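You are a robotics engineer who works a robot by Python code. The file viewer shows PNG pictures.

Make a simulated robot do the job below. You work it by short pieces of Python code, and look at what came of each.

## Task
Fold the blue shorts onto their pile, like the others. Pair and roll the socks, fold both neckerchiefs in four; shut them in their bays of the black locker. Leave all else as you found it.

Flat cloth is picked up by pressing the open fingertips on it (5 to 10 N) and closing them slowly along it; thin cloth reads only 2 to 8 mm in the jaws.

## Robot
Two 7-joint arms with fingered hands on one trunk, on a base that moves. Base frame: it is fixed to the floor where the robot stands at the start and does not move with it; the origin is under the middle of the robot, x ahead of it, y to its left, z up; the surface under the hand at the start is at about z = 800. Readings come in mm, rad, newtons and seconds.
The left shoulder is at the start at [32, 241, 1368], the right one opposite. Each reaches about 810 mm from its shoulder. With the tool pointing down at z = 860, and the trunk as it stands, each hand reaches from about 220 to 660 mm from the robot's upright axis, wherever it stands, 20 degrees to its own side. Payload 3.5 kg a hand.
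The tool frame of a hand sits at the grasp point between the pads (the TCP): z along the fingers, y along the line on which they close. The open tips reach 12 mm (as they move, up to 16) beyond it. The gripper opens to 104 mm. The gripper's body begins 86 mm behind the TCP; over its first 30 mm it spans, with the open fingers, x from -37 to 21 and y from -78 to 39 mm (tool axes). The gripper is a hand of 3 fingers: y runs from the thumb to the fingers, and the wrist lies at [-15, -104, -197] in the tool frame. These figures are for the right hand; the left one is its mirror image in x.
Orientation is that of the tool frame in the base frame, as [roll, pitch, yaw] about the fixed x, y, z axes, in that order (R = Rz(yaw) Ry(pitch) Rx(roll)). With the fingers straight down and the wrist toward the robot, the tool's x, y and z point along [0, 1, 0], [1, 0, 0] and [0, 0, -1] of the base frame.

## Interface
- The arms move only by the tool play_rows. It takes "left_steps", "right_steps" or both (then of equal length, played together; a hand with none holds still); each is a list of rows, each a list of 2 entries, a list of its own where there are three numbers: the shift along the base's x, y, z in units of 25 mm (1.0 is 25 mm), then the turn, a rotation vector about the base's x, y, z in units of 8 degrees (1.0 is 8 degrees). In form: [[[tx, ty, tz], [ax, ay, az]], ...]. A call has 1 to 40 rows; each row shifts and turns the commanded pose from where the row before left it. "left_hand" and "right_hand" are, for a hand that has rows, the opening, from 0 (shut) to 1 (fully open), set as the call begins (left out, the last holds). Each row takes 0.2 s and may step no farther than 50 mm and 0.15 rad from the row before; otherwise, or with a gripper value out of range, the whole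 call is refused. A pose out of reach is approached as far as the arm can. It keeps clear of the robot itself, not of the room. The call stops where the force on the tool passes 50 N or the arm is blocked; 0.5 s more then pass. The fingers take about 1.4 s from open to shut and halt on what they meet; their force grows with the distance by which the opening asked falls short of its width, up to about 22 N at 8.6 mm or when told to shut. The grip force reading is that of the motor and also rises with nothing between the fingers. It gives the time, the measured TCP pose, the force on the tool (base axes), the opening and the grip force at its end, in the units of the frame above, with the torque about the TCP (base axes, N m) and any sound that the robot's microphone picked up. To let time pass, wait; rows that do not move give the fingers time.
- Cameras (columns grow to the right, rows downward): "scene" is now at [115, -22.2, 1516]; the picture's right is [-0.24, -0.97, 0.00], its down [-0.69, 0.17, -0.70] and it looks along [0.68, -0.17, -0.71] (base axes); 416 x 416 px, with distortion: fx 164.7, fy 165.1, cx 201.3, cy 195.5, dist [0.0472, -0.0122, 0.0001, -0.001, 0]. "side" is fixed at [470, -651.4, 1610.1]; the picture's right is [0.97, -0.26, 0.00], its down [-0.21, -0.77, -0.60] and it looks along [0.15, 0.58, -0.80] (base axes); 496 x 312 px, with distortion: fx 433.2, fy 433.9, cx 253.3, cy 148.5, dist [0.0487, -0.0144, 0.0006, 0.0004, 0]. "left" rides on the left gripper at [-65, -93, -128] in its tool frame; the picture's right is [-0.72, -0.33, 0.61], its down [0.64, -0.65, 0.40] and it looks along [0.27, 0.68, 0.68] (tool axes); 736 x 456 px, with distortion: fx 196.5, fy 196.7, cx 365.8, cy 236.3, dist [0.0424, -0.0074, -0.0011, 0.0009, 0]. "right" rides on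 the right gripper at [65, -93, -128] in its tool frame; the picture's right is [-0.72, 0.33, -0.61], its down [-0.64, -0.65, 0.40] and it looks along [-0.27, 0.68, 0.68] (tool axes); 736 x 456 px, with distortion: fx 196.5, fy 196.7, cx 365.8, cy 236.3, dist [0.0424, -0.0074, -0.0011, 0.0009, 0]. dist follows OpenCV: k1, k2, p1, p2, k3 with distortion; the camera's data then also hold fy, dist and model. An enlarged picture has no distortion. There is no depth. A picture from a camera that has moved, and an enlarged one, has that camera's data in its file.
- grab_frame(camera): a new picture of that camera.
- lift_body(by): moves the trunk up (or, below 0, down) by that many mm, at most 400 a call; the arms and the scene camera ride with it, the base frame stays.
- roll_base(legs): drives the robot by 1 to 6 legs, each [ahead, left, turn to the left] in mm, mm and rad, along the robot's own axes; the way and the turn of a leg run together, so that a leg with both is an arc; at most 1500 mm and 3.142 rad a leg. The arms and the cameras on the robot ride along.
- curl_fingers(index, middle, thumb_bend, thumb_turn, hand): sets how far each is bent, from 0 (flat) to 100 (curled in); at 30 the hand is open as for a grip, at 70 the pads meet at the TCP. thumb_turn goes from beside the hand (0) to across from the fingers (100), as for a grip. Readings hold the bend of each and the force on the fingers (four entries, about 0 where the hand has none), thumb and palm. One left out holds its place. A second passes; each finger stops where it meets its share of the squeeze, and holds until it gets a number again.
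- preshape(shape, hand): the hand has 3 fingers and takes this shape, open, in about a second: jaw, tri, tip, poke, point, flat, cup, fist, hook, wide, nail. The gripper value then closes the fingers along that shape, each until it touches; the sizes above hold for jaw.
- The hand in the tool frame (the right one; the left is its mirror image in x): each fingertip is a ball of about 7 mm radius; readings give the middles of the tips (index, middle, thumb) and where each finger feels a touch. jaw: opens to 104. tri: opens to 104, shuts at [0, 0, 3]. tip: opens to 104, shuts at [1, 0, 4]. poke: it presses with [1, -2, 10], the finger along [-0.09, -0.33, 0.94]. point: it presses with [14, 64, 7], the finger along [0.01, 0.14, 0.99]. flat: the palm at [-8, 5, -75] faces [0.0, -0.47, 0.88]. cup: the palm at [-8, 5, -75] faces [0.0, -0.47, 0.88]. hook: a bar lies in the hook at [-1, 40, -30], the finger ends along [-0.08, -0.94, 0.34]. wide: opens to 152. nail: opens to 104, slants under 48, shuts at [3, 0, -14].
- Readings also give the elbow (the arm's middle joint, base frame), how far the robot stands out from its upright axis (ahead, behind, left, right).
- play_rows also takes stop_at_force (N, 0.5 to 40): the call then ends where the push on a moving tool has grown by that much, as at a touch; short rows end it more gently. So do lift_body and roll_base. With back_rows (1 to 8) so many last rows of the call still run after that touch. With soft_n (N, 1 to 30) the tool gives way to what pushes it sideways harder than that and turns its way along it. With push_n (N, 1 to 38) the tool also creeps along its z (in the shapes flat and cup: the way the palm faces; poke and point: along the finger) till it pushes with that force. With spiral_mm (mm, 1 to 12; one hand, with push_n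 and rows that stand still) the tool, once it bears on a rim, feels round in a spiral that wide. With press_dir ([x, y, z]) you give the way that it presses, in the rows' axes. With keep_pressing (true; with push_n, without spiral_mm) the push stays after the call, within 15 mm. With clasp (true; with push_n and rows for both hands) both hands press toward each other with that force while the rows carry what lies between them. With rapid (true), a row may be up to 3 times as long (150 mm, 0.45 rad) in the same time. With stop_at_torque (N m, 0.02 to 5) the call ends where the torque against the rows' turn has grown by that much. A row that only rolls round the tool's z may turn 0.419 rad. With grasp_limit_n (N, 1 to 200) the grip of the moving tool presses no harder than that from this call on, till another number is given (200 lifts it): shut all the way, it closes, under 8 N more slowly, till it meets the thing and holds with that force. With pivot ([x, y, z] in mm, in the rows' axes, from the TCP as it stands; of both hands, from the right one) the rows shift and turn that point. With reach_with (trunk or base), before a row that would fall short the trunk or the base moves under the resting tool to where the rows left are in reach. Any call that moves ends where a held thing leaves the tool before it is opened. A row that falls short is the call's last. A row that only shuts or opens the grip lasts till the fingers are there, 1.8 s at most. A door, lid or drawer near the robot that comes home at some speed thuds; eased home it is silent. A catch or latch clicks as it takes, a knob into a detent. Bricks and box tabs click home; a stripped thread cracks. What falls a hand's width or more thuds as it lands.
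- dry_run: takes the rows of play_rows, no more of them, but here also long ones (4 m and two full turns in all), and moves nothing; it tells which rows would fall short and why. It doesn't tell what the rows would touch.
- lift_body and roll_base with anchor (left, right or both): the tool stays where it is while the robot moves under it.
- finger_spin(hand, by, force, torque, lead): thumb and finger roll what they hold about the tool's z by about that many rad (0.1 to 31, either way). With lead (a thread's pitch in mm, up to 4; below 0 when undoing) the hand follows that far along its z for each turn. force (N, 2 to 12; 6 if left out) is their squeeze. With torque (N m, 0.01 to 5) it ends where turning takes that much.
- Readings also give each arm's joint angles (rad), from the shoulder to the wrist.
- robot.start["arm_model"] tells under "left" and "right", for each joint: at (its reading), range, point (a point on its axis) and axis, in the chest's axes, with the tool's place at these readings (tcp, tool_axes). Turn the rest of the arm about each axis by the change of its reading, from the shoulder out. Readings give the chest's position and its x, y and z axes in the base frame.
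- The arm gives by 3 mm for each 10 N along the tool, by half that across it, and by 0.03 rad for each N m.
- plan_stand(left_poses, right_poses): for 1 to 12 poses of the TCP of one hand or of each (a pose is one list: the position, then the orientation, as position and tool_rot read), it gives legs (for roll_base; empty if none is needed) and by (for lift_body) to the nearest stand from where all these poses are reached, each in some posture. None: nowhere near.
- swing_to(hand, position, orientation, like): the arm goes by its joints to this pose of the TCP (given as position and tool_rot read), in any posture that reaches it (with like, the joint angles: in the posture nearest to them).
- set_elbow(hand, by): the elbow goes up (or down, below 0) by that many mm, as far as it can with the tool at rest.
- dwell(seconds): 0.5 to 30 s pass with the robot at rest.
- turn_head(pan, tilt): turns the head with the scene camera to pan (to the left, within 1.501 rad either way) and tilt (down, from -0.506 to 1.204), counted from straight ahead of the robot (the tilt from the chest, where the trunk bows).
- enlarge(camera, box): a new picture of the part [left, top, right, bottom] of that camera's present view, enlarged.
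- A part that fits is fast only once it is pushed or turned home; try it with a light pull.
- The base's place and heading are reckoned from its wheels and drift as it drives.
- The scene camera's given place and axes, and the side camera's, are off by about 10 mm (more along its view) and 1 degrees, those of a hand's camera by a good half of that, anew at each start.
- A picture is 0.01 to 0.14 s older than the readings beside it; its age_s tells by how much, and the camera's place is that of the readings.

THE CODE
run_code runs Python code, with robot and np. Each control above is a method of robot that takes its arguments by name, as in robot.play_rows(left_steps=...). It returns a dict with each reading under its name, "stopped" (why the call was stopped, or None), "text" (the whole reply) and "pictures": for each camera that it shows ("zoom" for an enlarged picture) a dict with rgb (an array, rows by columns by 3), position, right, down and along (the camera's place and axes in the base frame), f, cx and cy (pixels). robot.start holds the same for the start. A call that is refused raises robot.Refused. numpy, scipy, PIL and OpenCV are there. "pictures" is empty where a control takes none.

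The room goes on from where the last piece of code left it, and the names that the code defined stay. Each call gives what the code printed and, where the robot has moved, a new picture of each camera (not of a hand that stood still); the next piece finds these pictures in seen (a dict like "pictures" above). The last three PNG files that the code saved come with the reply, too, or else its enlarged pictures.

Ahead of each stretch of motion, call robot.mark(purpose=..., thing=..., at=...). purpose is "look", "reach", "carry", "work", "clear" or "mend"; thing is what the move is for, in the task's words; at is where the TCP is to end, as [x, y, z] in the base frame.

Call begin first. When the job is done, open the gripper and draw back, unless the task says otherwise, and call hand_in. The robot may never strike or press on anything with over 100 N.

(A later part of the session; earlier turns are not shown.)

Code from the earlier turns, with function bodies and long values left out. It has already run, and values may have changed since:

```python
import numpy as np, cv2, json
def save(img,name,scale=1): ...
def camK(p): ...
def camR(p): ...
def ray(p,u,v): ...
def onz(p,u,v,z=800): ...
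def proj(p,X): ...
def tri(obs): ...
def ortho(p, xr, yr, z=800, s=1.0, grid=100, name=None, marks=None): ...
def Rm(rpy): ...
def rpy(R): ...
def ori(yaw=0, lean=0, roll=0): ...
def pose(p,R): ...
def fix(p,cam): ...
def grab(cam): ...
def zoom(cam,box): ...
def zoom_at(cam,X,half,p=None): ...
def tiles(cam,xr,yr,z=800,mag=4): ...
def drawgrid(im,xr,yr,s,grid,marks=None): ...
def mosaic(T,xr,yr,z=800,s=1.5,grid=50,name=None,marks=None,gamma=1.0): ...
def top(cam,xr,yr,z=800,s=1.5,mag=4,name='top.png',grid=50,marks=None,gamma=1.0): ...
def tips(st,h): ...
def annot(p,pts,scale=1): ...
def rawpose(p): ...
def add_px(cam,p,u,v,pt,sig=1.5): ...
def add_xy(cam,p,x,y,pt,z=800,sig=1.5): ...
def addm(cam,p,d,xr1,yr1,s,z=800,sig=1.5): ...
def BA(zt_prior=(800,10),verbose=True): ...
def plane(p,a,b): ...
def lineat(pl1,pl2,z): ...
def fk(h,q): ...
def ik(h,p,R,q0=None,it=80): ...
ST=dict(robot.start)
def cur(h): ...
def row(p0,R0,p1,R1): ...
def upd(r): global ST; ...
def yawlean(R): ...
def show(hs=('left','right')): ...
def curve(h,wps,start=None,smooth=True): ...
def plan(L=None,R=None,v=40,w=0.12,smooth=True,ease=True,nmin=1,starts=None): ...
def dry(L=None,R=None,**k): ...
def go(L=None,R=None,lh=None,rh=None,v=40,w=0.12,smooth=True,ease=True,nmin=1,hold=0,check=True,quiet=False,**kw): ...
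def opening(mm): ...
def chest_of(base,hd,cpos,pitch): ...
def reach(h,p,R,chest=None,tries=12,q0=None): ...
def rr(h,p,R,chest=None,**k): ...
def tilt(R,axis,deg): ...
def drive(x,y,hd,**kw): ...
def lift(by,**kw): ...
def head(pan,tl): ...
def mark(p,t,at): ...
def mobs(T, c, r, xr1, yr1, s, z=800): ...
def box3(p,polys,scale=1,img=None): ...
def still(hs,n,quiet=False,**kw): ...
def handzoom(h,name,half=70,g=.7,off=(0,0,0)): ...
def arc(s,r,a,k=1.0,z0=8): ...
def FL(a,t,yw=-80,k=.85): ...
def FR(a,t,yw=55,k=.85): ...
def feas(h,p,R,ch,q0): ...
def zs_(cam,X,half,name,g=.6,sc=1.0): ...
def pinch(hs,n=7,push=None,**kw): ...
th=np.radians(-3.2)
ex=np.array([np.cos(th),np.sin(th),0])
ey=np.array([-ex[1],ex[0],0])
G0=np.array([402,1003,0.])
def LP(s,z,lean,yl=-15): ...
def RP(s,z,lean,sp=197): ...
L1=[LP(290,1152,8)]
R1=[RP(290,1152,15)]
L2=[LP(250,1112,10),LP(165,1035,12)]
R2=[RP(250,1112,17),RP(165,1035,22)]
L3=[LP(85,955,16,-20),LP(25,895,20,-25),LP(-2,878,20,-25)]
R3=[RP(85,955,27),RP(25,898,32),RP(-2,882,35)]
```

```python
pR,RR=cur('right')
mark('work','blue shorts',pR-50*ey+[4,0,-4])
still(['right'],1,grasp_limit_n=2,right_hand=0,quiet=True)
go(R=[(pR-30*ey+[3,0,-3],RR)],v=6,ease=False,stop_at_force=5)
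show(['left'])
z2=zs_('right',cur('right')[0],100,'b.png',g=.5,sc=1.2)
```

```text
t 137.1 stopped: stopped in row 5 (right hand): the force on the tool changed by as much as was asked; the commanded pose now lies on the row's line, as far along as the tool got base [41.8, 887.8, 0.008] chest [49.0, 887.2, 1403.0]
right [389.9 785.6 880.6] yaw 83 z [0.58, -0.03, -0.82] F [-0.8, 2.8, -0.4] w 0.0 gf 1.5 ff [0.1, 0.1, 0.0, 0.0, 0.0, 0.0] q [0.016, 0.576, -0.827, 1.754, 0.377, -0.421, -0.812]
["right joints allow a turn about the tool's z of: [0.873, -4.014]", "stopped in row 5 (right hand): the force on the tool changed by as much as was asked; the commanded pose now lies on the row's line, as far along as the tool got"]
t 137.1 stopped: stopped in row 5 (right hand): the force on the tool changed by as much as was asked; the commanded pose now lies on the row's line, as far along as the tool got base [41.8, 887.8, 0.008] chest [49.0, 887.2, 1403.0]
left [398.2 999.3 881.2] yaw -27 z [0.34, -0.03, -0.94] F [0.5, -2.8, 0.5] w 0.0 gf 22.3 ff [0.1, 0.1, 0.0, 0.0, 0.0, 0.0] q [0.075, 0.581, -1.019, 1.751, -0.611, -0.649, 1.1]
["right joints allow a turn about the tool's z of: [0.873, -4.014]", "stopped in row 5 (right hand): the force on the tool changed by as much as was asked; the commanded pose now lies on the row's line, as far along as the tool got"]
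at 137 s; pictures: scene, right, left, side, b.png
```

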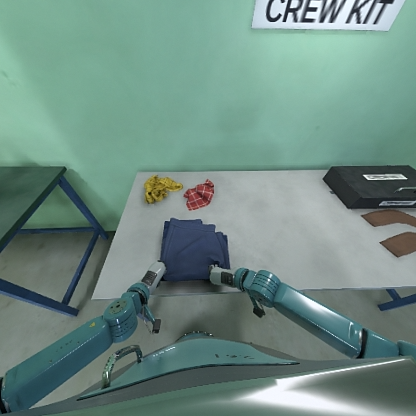

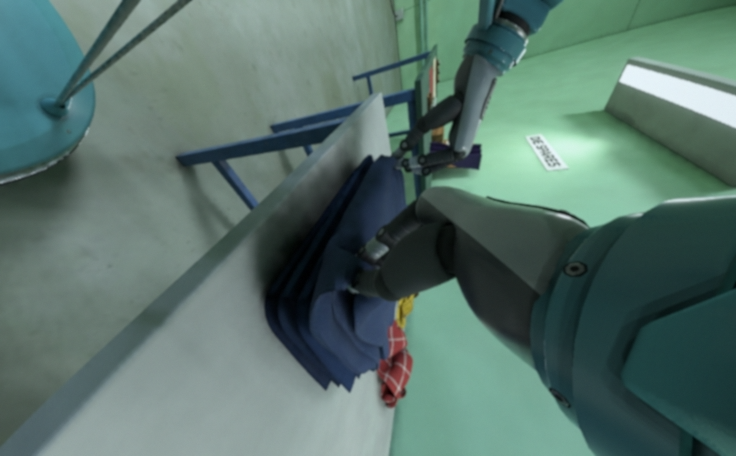

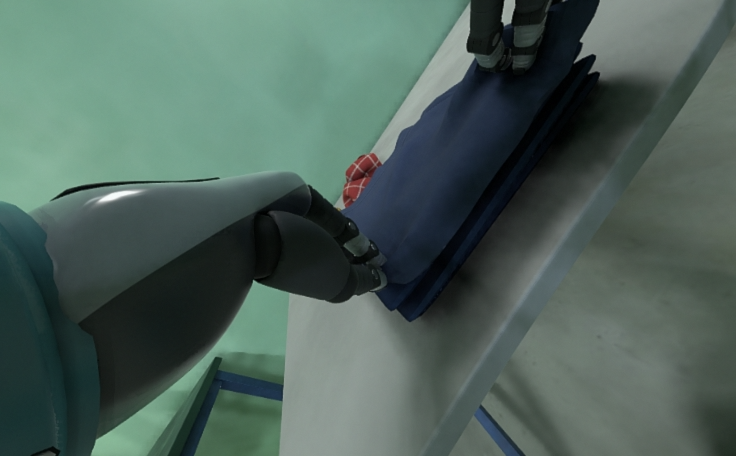

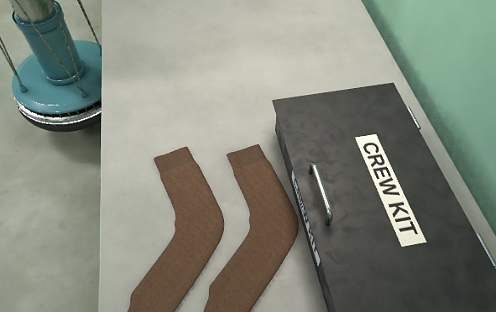

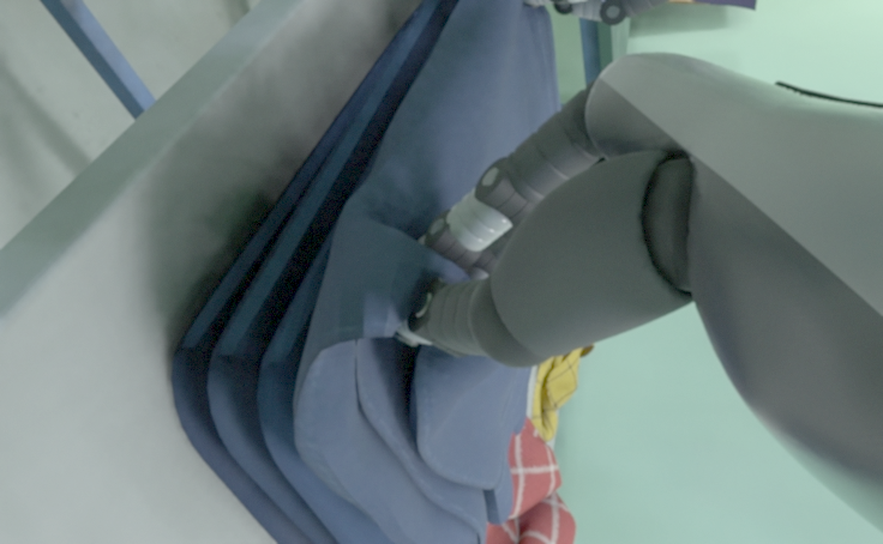

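```python
pL,RL=cur('left');pR,RR=cur('right')
mark('clear','blue shorts',pR-50*ey+[-30,0,60])
go(R=[(pR-12*ey+[0,0,0],RR)],rh=opening(30),grasp_limit_n=200,ease=False,nmin=3,quiet=True)
go(L=[(pL+[-3,2,3],RL)],R=[(pR-24*ey+[-2,0,4],RR)],lh=opening(26),rh=opening(45),ease=False,nmin=3,quiet=True)
go(L=[(pL+[-18,8,28],RL),(pL+[-20,40,90],ori(-25,10))],R=[(pR-26*ey+[-22,0,35],RR),(pR-60*ey+[-10,0,90],ori(60,10))],v=25)
T5=top('scene',(300,800),(620,1120),z=858,s=1.8,mag=3,name='a.png',gamma=.55)
z2=zs_('right',[480,830,860],130,'b.png',g=.5,sc=1.2)
z3=zs_('left',[480,900,860],150,'c.png',g=.5,sc=1.2)
```

```text
t 141.3 stopped: None base [41.8, 887.8, 0.008] chest [49.0, 887.4, 1403.0]
left [ 378.8 1036.9  969.7] yaw -25 z [0.16, -0.08, -0.98] F [0.2, 0.4, -0.3] w 27.4 gf 0.1 ff [0.1, 0.0, 0.0, 0.0, 0.1, 0.0] q [0.199, 0.881, -1.019, 2.168, -0.04, -0.859, 0.918]
right [375.9 723.8 971.2] yaw 60 z [0.09, 0.15, -0.98] F [0.2, 0.8, -0.3] w 42.6 gf 0.1 ff [0.0, 0.1, 0.1, 0.0, 0.0, 0.1] q [0.08, 0.881, -0.648, 2.004, 1.061, -0.686, -0.482]
["left joints allow a turn about the tool's z of: [0.873, -1.92]", "right joints allow a turn about the tool's z of: [1.396, -4.189]"]
at 141 s; pictures: scene, right, left, side, a.png, b.png, c.png
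```

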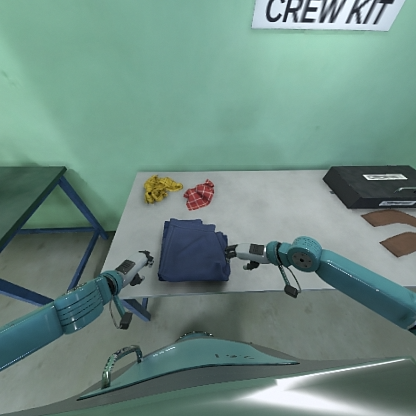

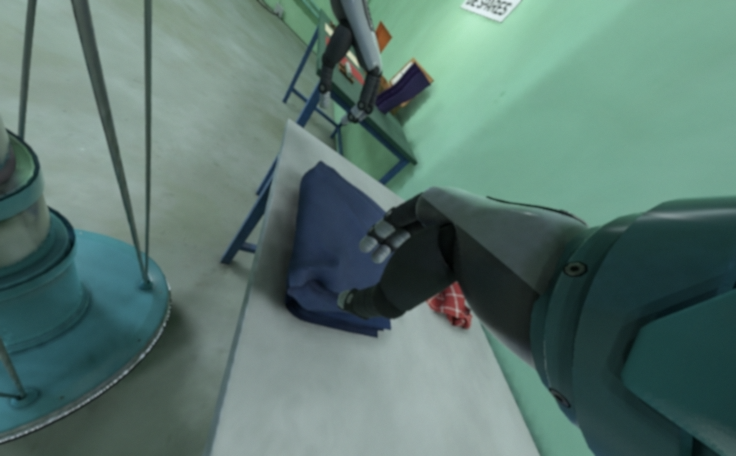

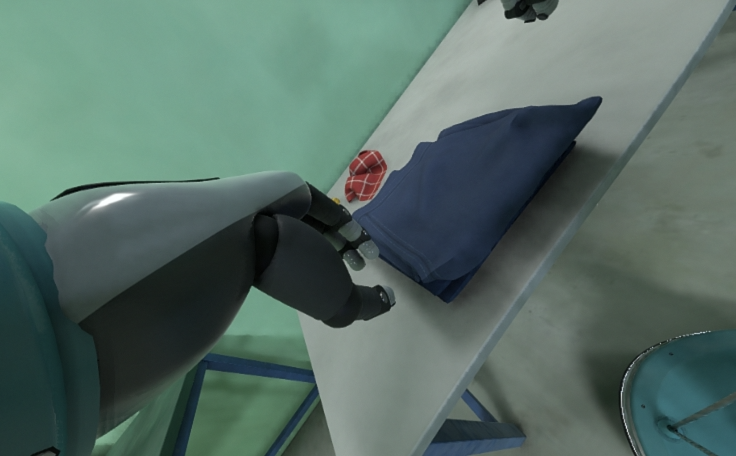

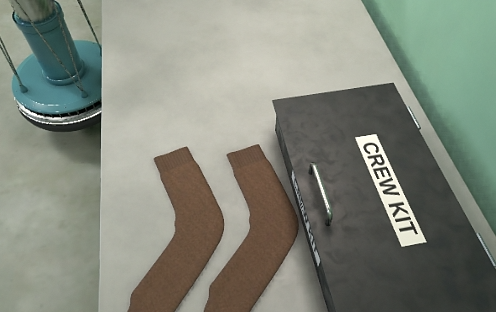

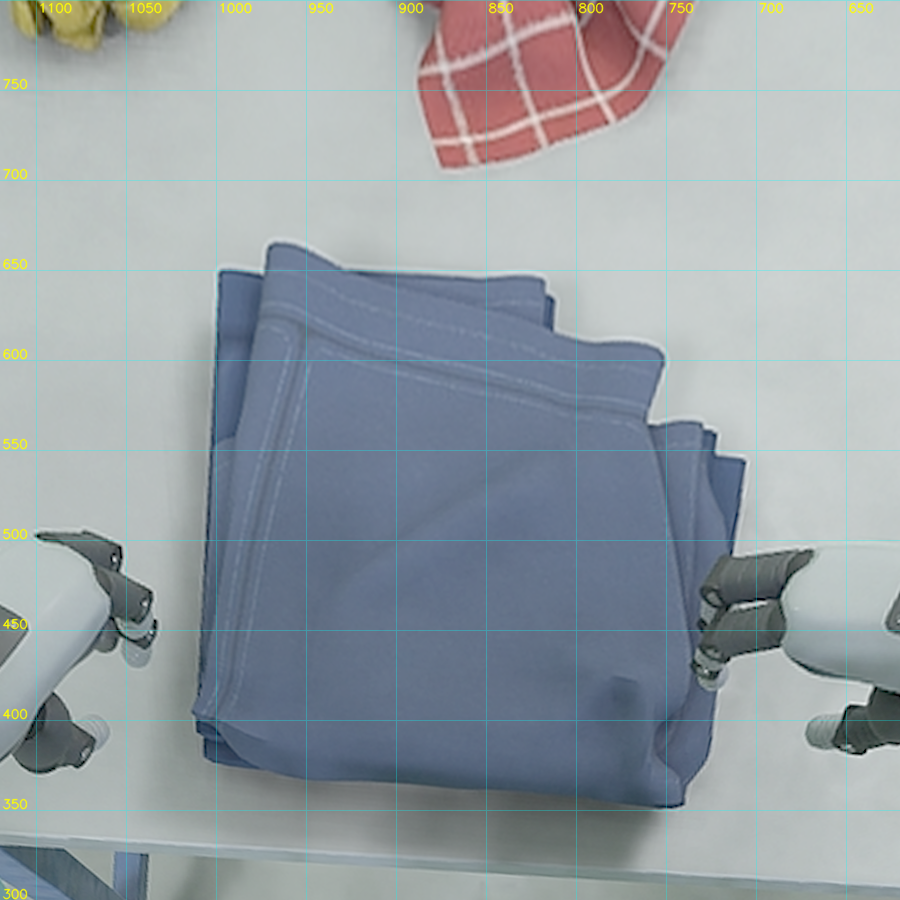

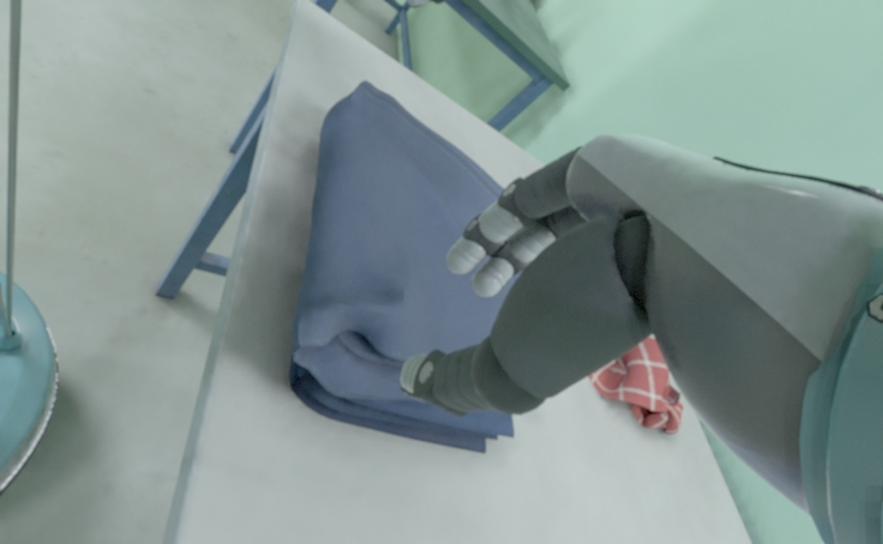

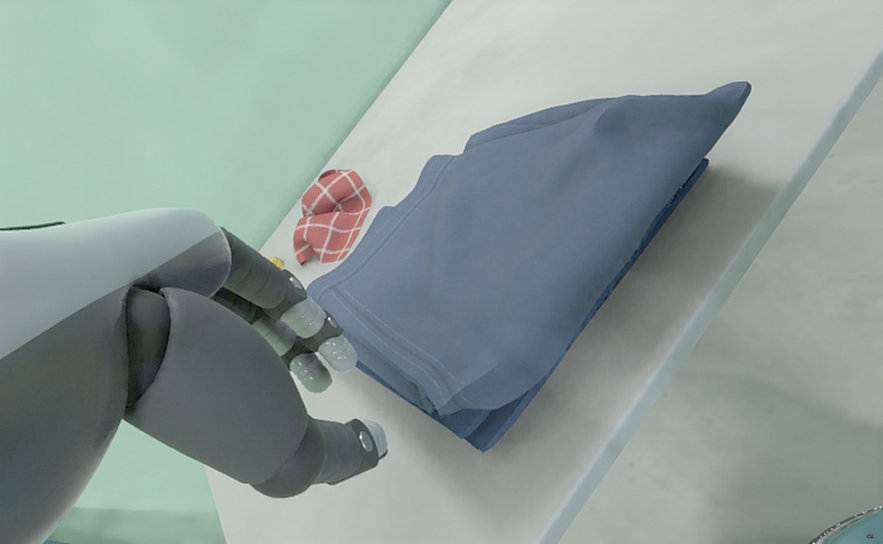

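```python
z1=zs_('scene',[880,1080,820],24,'a.png',g=.8,sc=2)
z2=zs_('scene',[870,810,820],24,'b.png',g=.8,sc=2)
zA=zs_('scene',[610,850,858],24,'c.png',g=.5,sc=2)
zB=zoom_at('left',[610,850,858],45);zC=zoom_at('right',[610,850,858],45)
save(np.hstack([255*(cv2.resize(zA['rgb'],(912,912))/255)**.5,np.vstack([255*(zB['rgb']/255)**.5,255*(zC['rgb']/255)**.5])]),'c.png')
```

```text
Traceback (most recent call last):
  File "code63", line 6, in <module>
    save(np.hstack([255*(cv2.resize(zA['rgb'],(912,912))/255)**.5,np.vstack([255*(zB['rgb']/255)**.5,255*(zC['rgb']/255)**.5])]),'c.png')
         ~~~~~~~~~^^^^^^^^^^^^^^^^^^^^^^^^^^^^^^^^^^^^^^^^^^^^^^^^^^^^^^^^^^^^^^^^^^^^^^^^^^^^^^^^^^^^^^^^^^^^^^^^^^^^^^^^^^^^^^
ValueError: all the input array dimensions except for the concatenation axis must match exactly, but along dimension 0, the array at index 0 has size 912 and the array at index 1 has size 908
at 141 s; pictures: a.png, b.png, c.png
```

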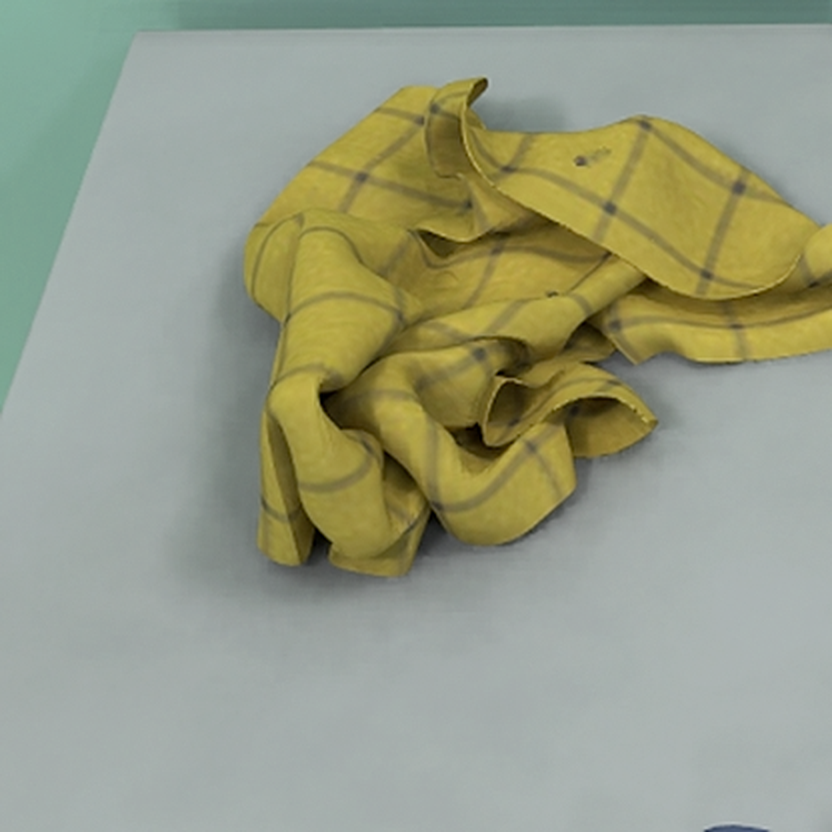

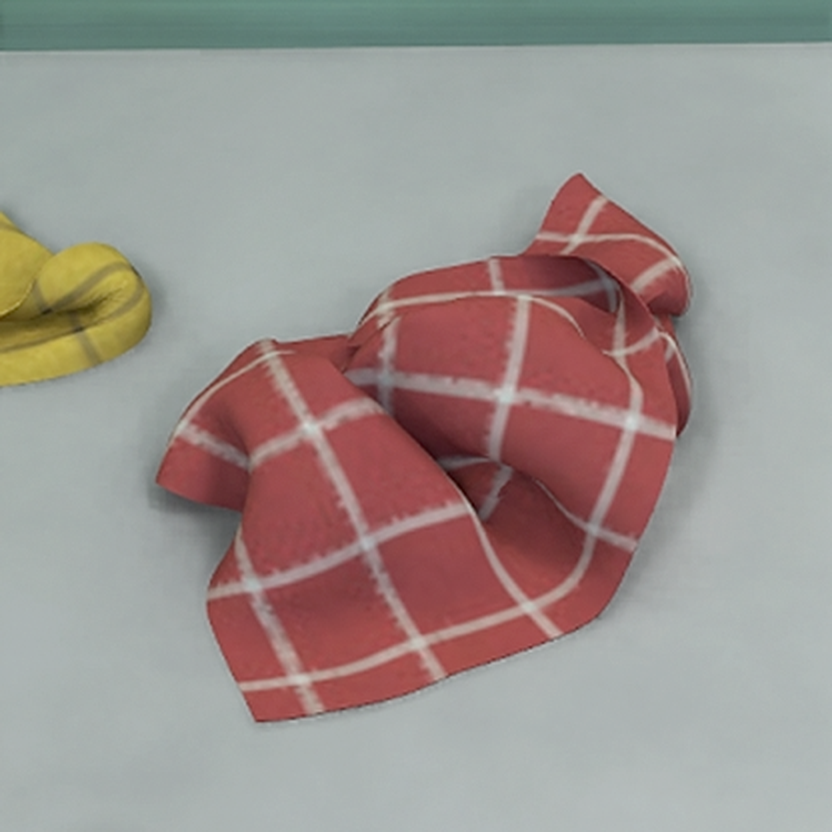

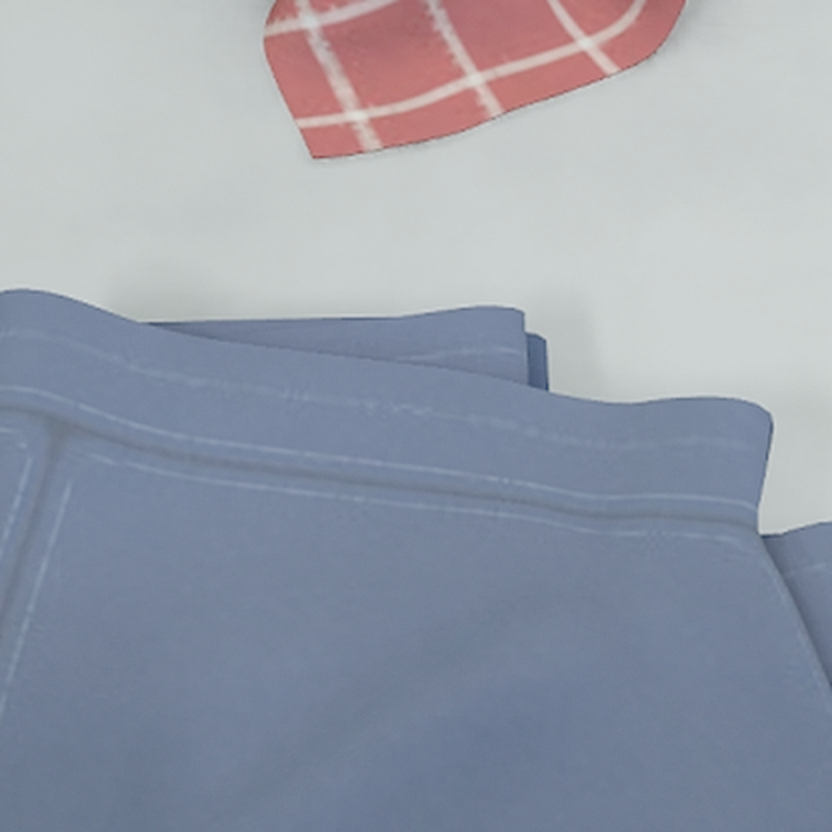

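```python
mark('reach','blue shorts',[603,850,866])
go(L=[([480,950,1030],ori(-20)),([585,850,1055],ori(-15))],R=[([410,690,1040],ori(40)),([450,660,1090],ori(20))],lh=opening(38),v=38)
lift(-150)
show()
zA=zoom_at('scene',[610,850,858],28);zB=zoom_at('left',[625,830,858],60)
save(255*(zA['rgb']/255)**.5,'a.png',2);save(255*(zB['rgb']/255)**.5,'b.png',1.4)
TL4=top('left',(500,720),(720,1000),z=856,s=3,mag=2.5,name='c.png',gamma=.5,grid=20)
```

```text
t 143.7 stopped: None base [41.8, 887.8, 0.008] chest [48.9, 886.8, 1403.1]
left [ 586.1  850.3 1054.7] yaw -15 z [-0.01, 0.0, -1.0] F [0.0, 0.1, -0.2] w 38.5 gf 0.0 ff [0.0, 0.1, 0.0, 0.1, 0.0, 0.0] q [0.927, 0.009, -1.035, 1.225, 0.349, -1.241, 0.719]
right [ 450.6  659.8 1088.6] yaw 20 z [-0.0, 0.0, -1.0] F [1.4, 0.1, 0.3] w 42.6 gf 0.1 ff [0.0, 0.0, 0.1, 0.0, 0.1, 0.0] q [0.279, 0.785, -0.398, 2.21, 0.656, -1.368, 0.396]
["left joints allow a turn about the tool's z of: [1.222, -1.047]", "right joints allow a turn about the tool's z of: [1.396, -3.665]"]
chest [73.2, 887.5, 1254.2] [[0.9957, 0.0046, -0.0921], [-0.0046, 1.0, -0.0001], [0.0921, 0.0005, 0.9958]] [-348.0, 406.0] out [610.0, 240.0, 299.0, 535.0]
t 146.1 stopped: None base [41.8, 887.8, 0.008] chest [73.2, 887.5, 1254.2]
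left [584.7 851.7 905.3] yaw -15 z [-0.0, -0.0, -1.0] F [0.4, 0.0, 0.0] w 38.5 gf 0.0 ff [0.1, 0.0, 0.0, 0.0, 0.1, 0.1] q [0.75, -0.106, -0.726, 1.381, 0.066, -1.368, 0.499]
right [449.5 660.6 940.8] yaw 20 z [-0.0, -0.0, -1.0] F [0.0, -0.5, -0.5] w 42.6 gf 0.1 ff [0.0, 0.1, 0.1, 0.1, 0.1, 0.0] q [0.284, 0.846, -0.391, 2.307, 0.649, -1.36, 0.461]
at 146 s; pictures: scene, right, left, side, a.png, b.png, c.png
```

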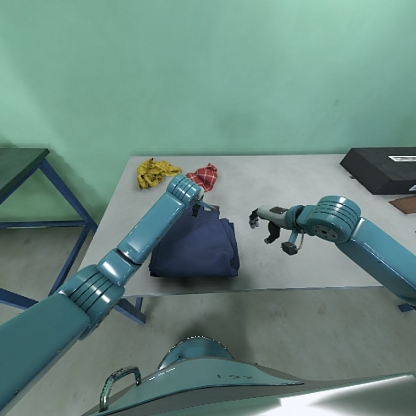

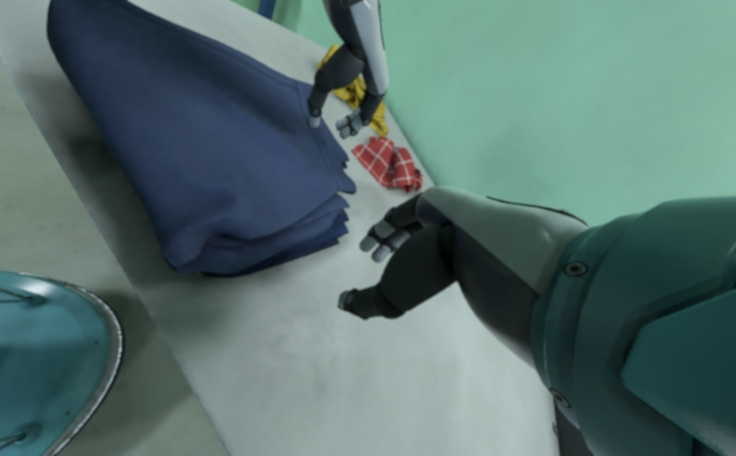

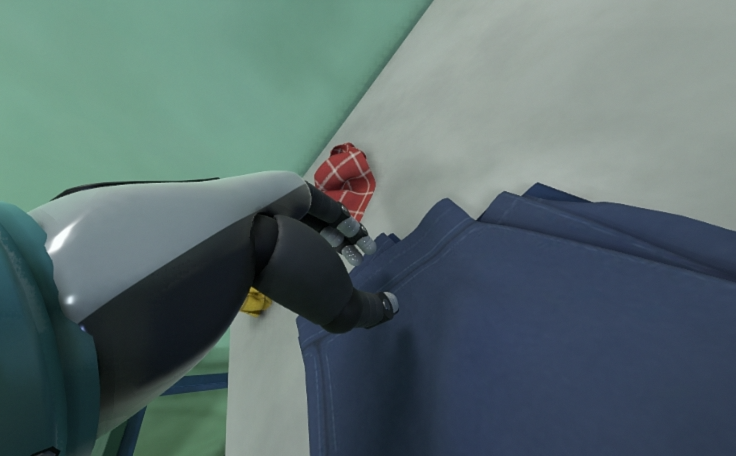

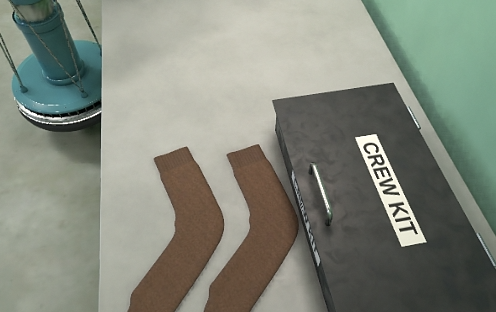

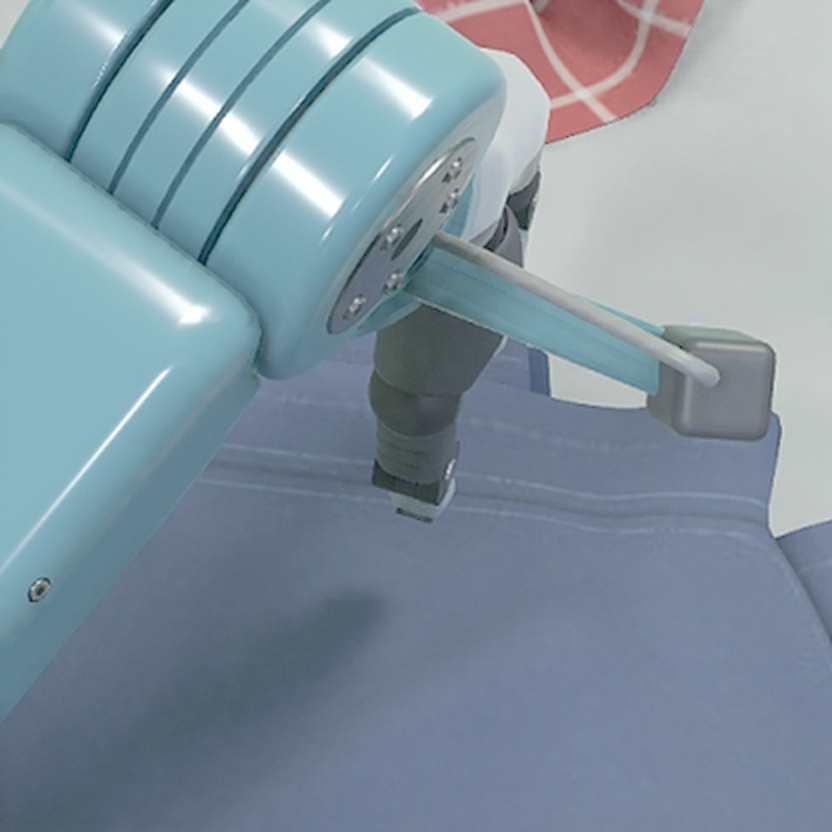

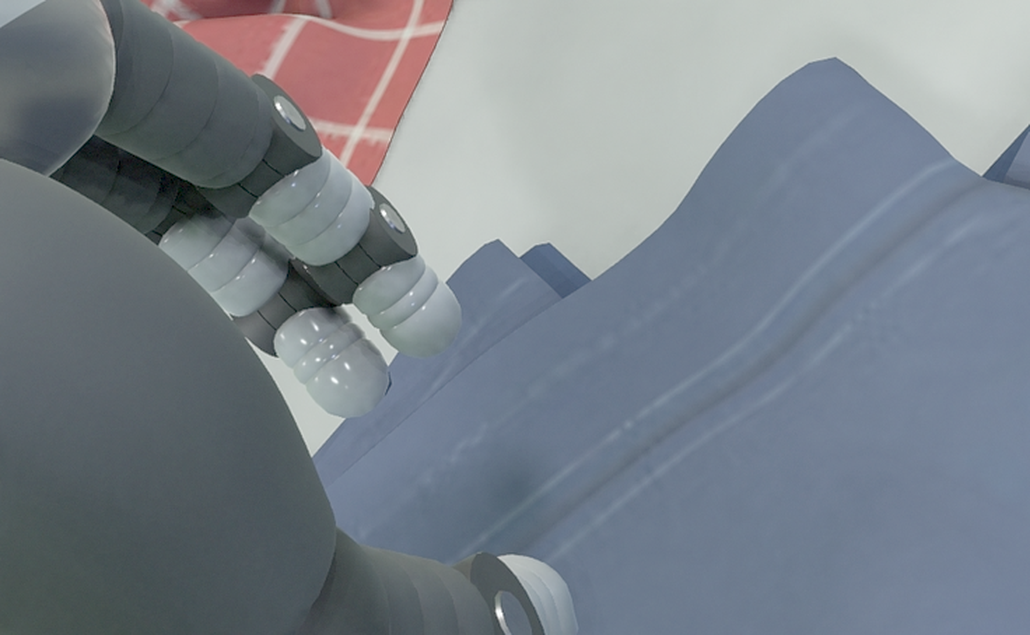

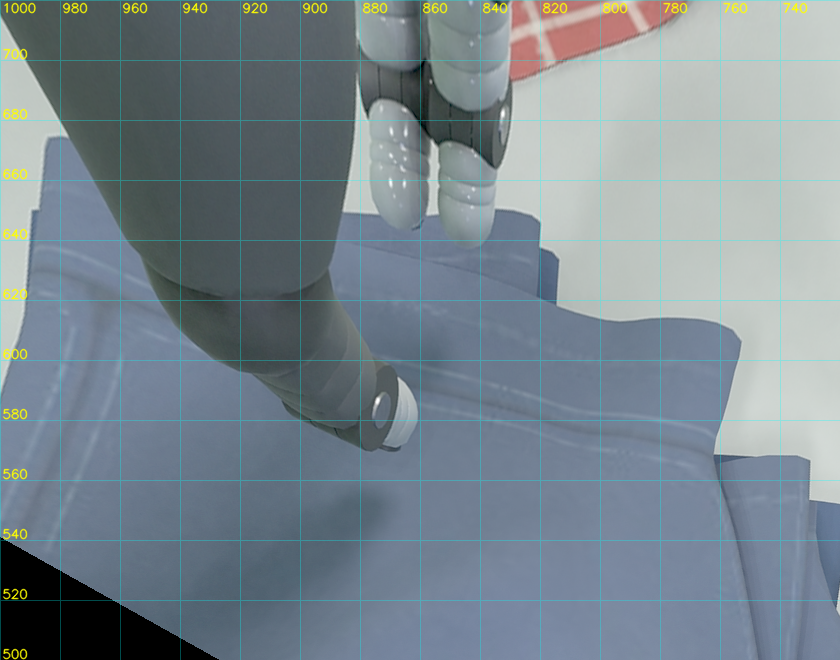

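```python
print(tri([(zB,836/1.4,58/1.4),(zA,778/2,418/2)]),tri([(zB,985/1.4,178/1.4),(zA,776/2,538/2)]),tri([(zB,592/1.4,280/1.4),(zA,550/2,398/2)]))
mark('reach','blue shorts',[600,792,862])
go(L=[([599,794,885],ori(-10)),([600,792,863],ori(-10))],lh=opening(35),v=16,stop_at_force=4)
print(tips(ST,'left'))
z=handzoom('left','b.png',60,.5)
```

```text
(array([626.7, 741.6, 825.2]), [0.6, 0.6]) (array([584. , 750.7, 823.7]), [0.9, 0.9]) (array([598.3, 814.8, 878.8]), [1.5, 1.5])
t 150.0 stopped: None base [41.8, 887.8, 0.008] chest [73.2, 887.5, 1254.5]
left [600.8 791.6 862.6] yaw -10 z [0.0, -0.0, -1.0] F [0.6, -0.4, 2.1] w 36.8 gf 0.2 ff [0.1, 0.0, 0.0, 0.0, 0.0, 0.0] q [0.988, -0.202, -1.112, 0.937, 0.209, -1.14, 0.902]
["left joints allow a turn about the tool's z of: [1.047, -0.349]"]
[[623.4 781.3 858.9]
 [626.9 797.8 858.8]
 [575.5 795.9 859.5]]
at 150 s; pictures: scene, left, side, b.png
```

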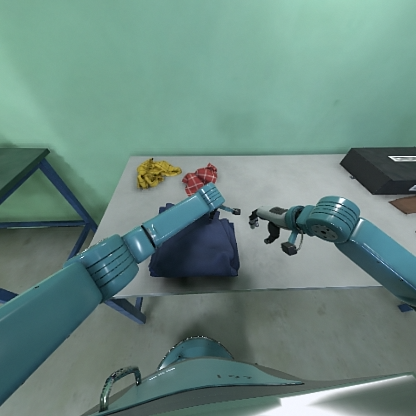

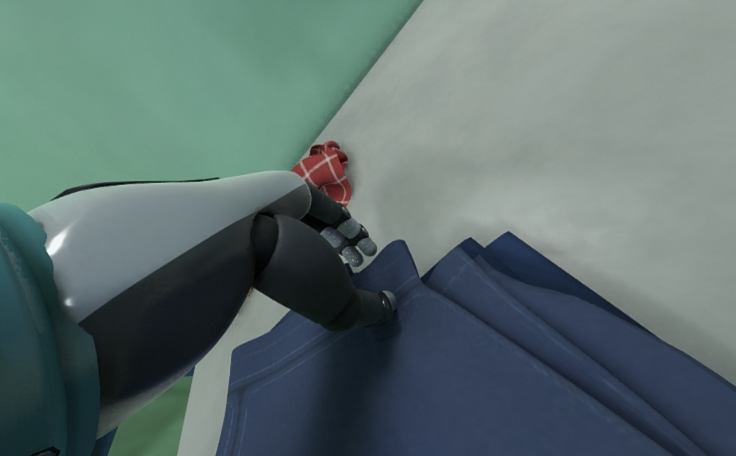

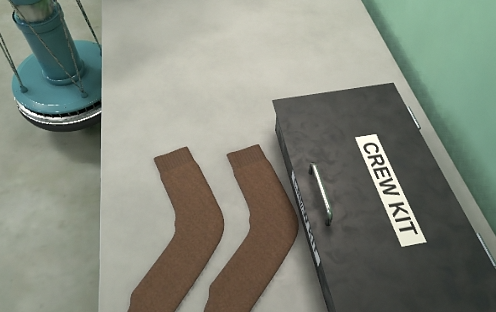

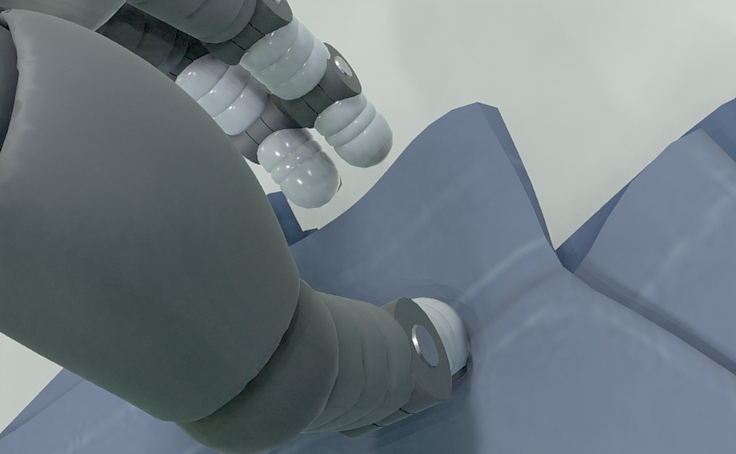

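```python
z2=zs_('right',[605,790,858],38,'b.png',g=.5,sc=1.2)
print(tri([(z,478,103),(z2,*proj(z2,[606,755,856])[0])]))
```

```text
(array([612.1, 757. , 850.9]), [0.5, 0.5])
at 150 s; pictures: b.png
```

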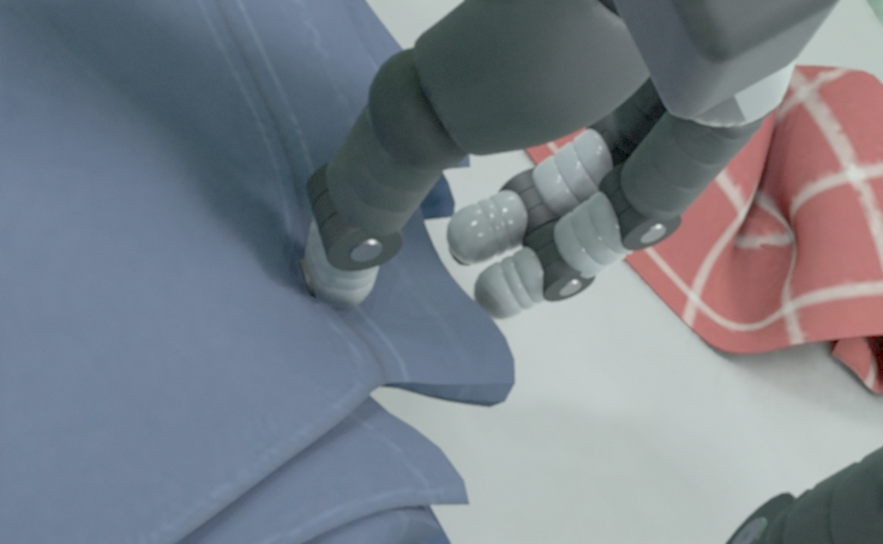

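```python
pL,RL=cur('left');tb=tips(ST,'left')[2];Rn=ori(-10,-9);pn=tb+Rn@RL.T@(pL-tb)
go(L=[(pn,Rn)],v=10,ease=False,nmin=2,quiet=True)
print(tips(ST,'left'))
mark('work','blue shorts',pn)
pinch(['left'],n=5)
z=handzoom('left','b.png',60,.5);z2=zs_('right',[605,790,858],38,'c.png',g=.5,sc=1.0)
```

```text
[[623.8 780.  853.5]
 [626.  796.6 854.1]
 [575.6 794.7 861.4]]
t 153.5 stopped: None base [41.8, 887.8, 0.008] chest [73.2, 887.6, 1254.7]
left [599.4 793.1 859.8] yaw -10 z [-0.16, 0.03, -0.99] F [-0.6, 0.8, 4.8] w 0.0 gf 22.0 ff [0.0, 0.0, 0.1, 0.0, 0.0, 0.0] q [1.121, -0.293, -1.159, 0.66, 0.473, -1.114, 0.794]
["left joints allow a turn about the tool's z of: [0.698, -0.175]"]
at 154 s; pictures: scene, left, side, b.png, c.png
```

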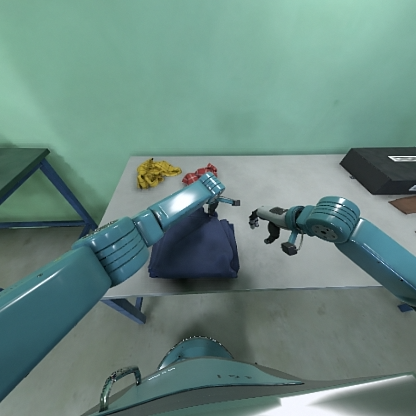

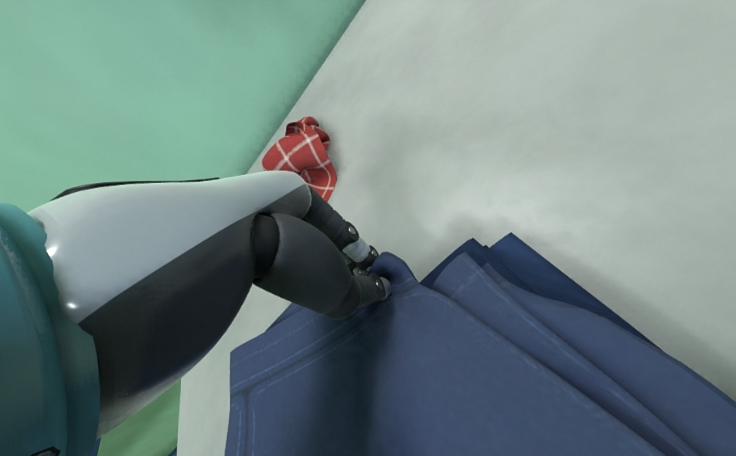

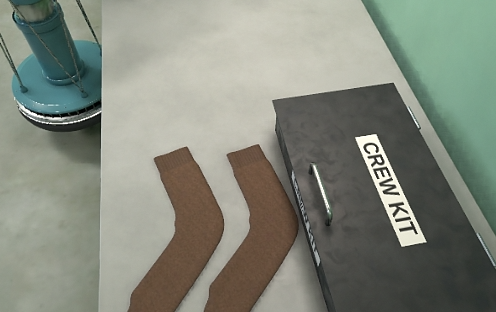

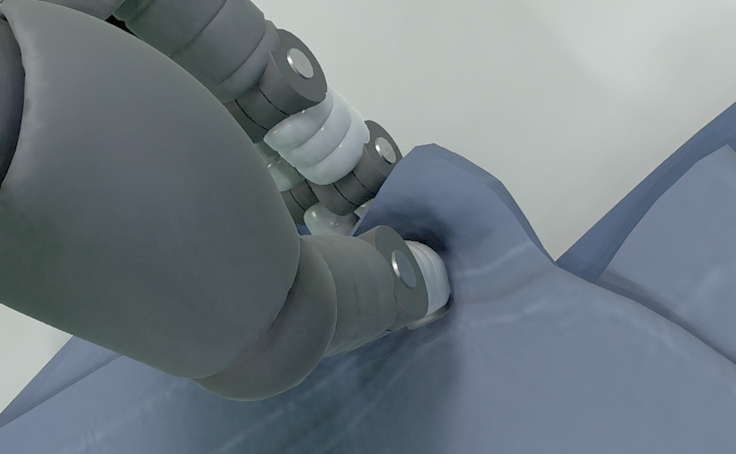

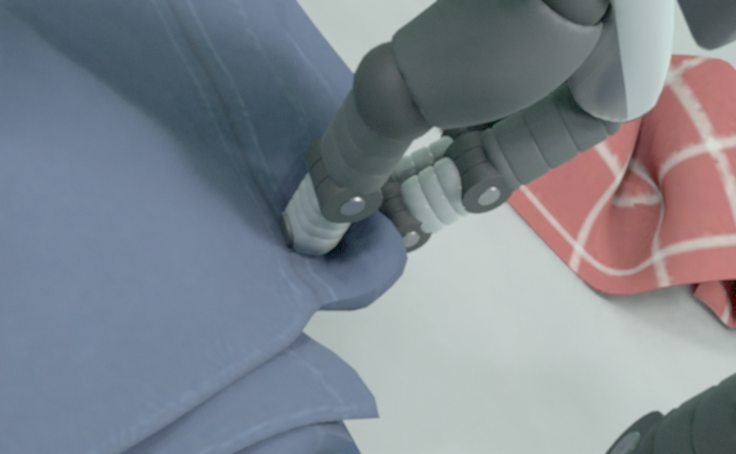

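```python
pL,RL=cur('left');Rn=ori(-3,5)
mark('work','blue shorts',[618,858,874])
go(L=[(pL+[-2,5,30],RL),([592,850,935],Rn),([598,910,935],Rn),([610,880,900],Rn),([618,858,874],Rn)],v=18)
T5=top('scene',(330,720),(680,1080),z=858,s=1.8,mag=3,name='a.png',gamma=.55)
z2=zs_('right',[560,860,858],90,'c.png',g=.5,sc=1.2)
```

```text
t 156.9 stopped: None base [41.8, 887.8, 0.008] chest [73.0, 887.3, 1253.3]
left [619.6 858.2 870.6] yaw -3 z [0.09, -0.0, -1.0] F [-0.4, 0.2, 2.2] w 0.0 gf 22.4 ff [0.1, 0.0, 0.0, 0.1, 0.0, 0.1] q [1.155, 0.047, -1.464, 1.171, 0.372, -1.152, 1.269]
["left joints allow a turn about the tool's z of: [0.873, -0.873]"]
at 157 s; pictures: scene, left, side, a.png, c.png
```

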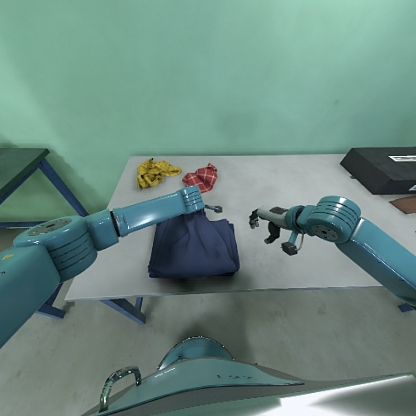

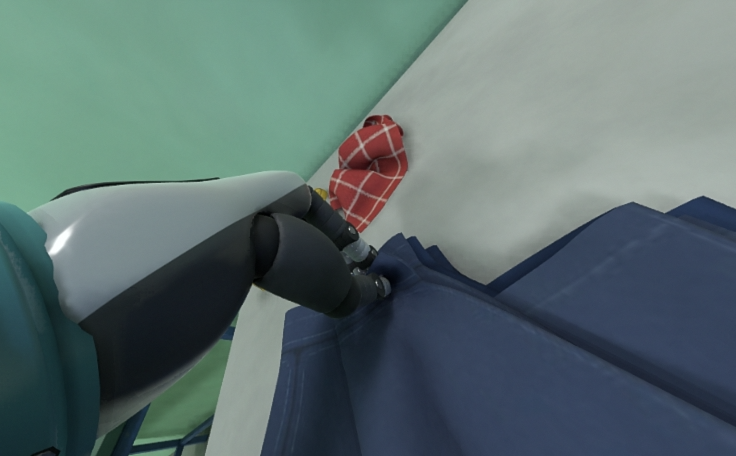

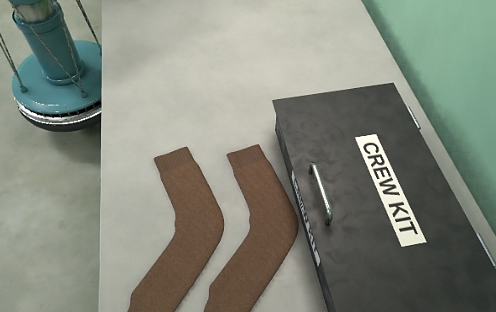

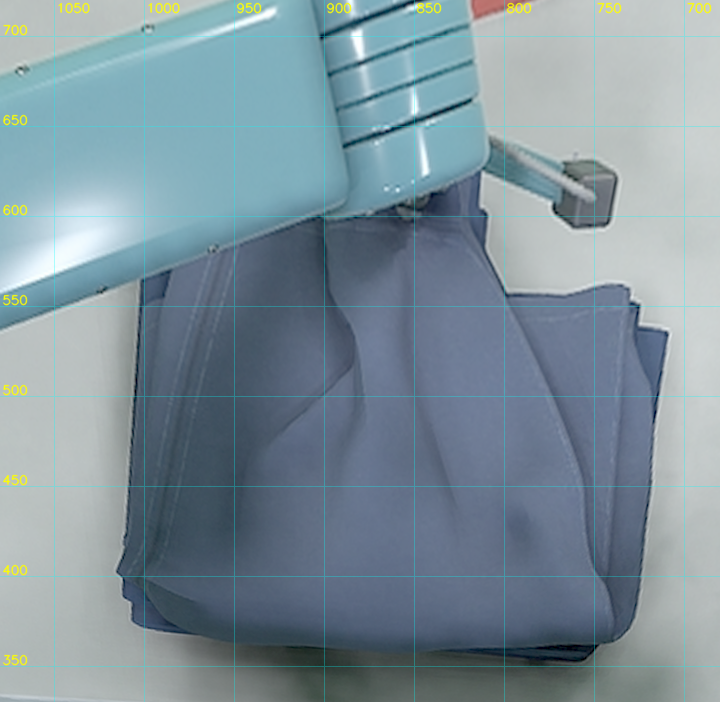

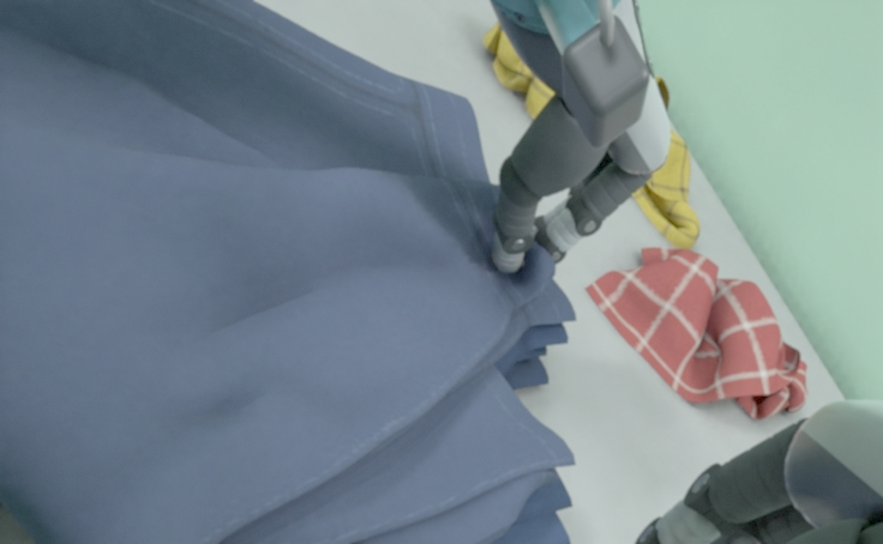

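```python
pL,RL=cur('left')
mark('work','blue shorts',[616,836,871])
go(L=[([616,836,872],ori(-6,8))],v=8)
z2=zs_('right',[560,880,858],75,'c.png',g=.5,sc=1.2)
z3=zs_('left',[560,920,858],110,'b.png',g=.5,sc=1.2)
```

```text
t 158.3 stopped: None base [41.8, 887.8, 0.008] chest [73.6, 887.9, 1253.4]
left [616.  833.7 874.6] yaw -6 z [0.14, -0.02, -0.99] F [0.6, 0.4, 0.1] w 0.0 gf 21.9 ff [0.0, 0.1, 0.0, 0.0, 0.1, 0.1] q [1.157, 0.017, -1.506, 1.173, 0.319, -1.114, 1.307]
["left joints allow a turn about the tool's z of: [0.873, -0.873]"]
at 158 s; pictures: scene, left, side, c.png, b.png
```

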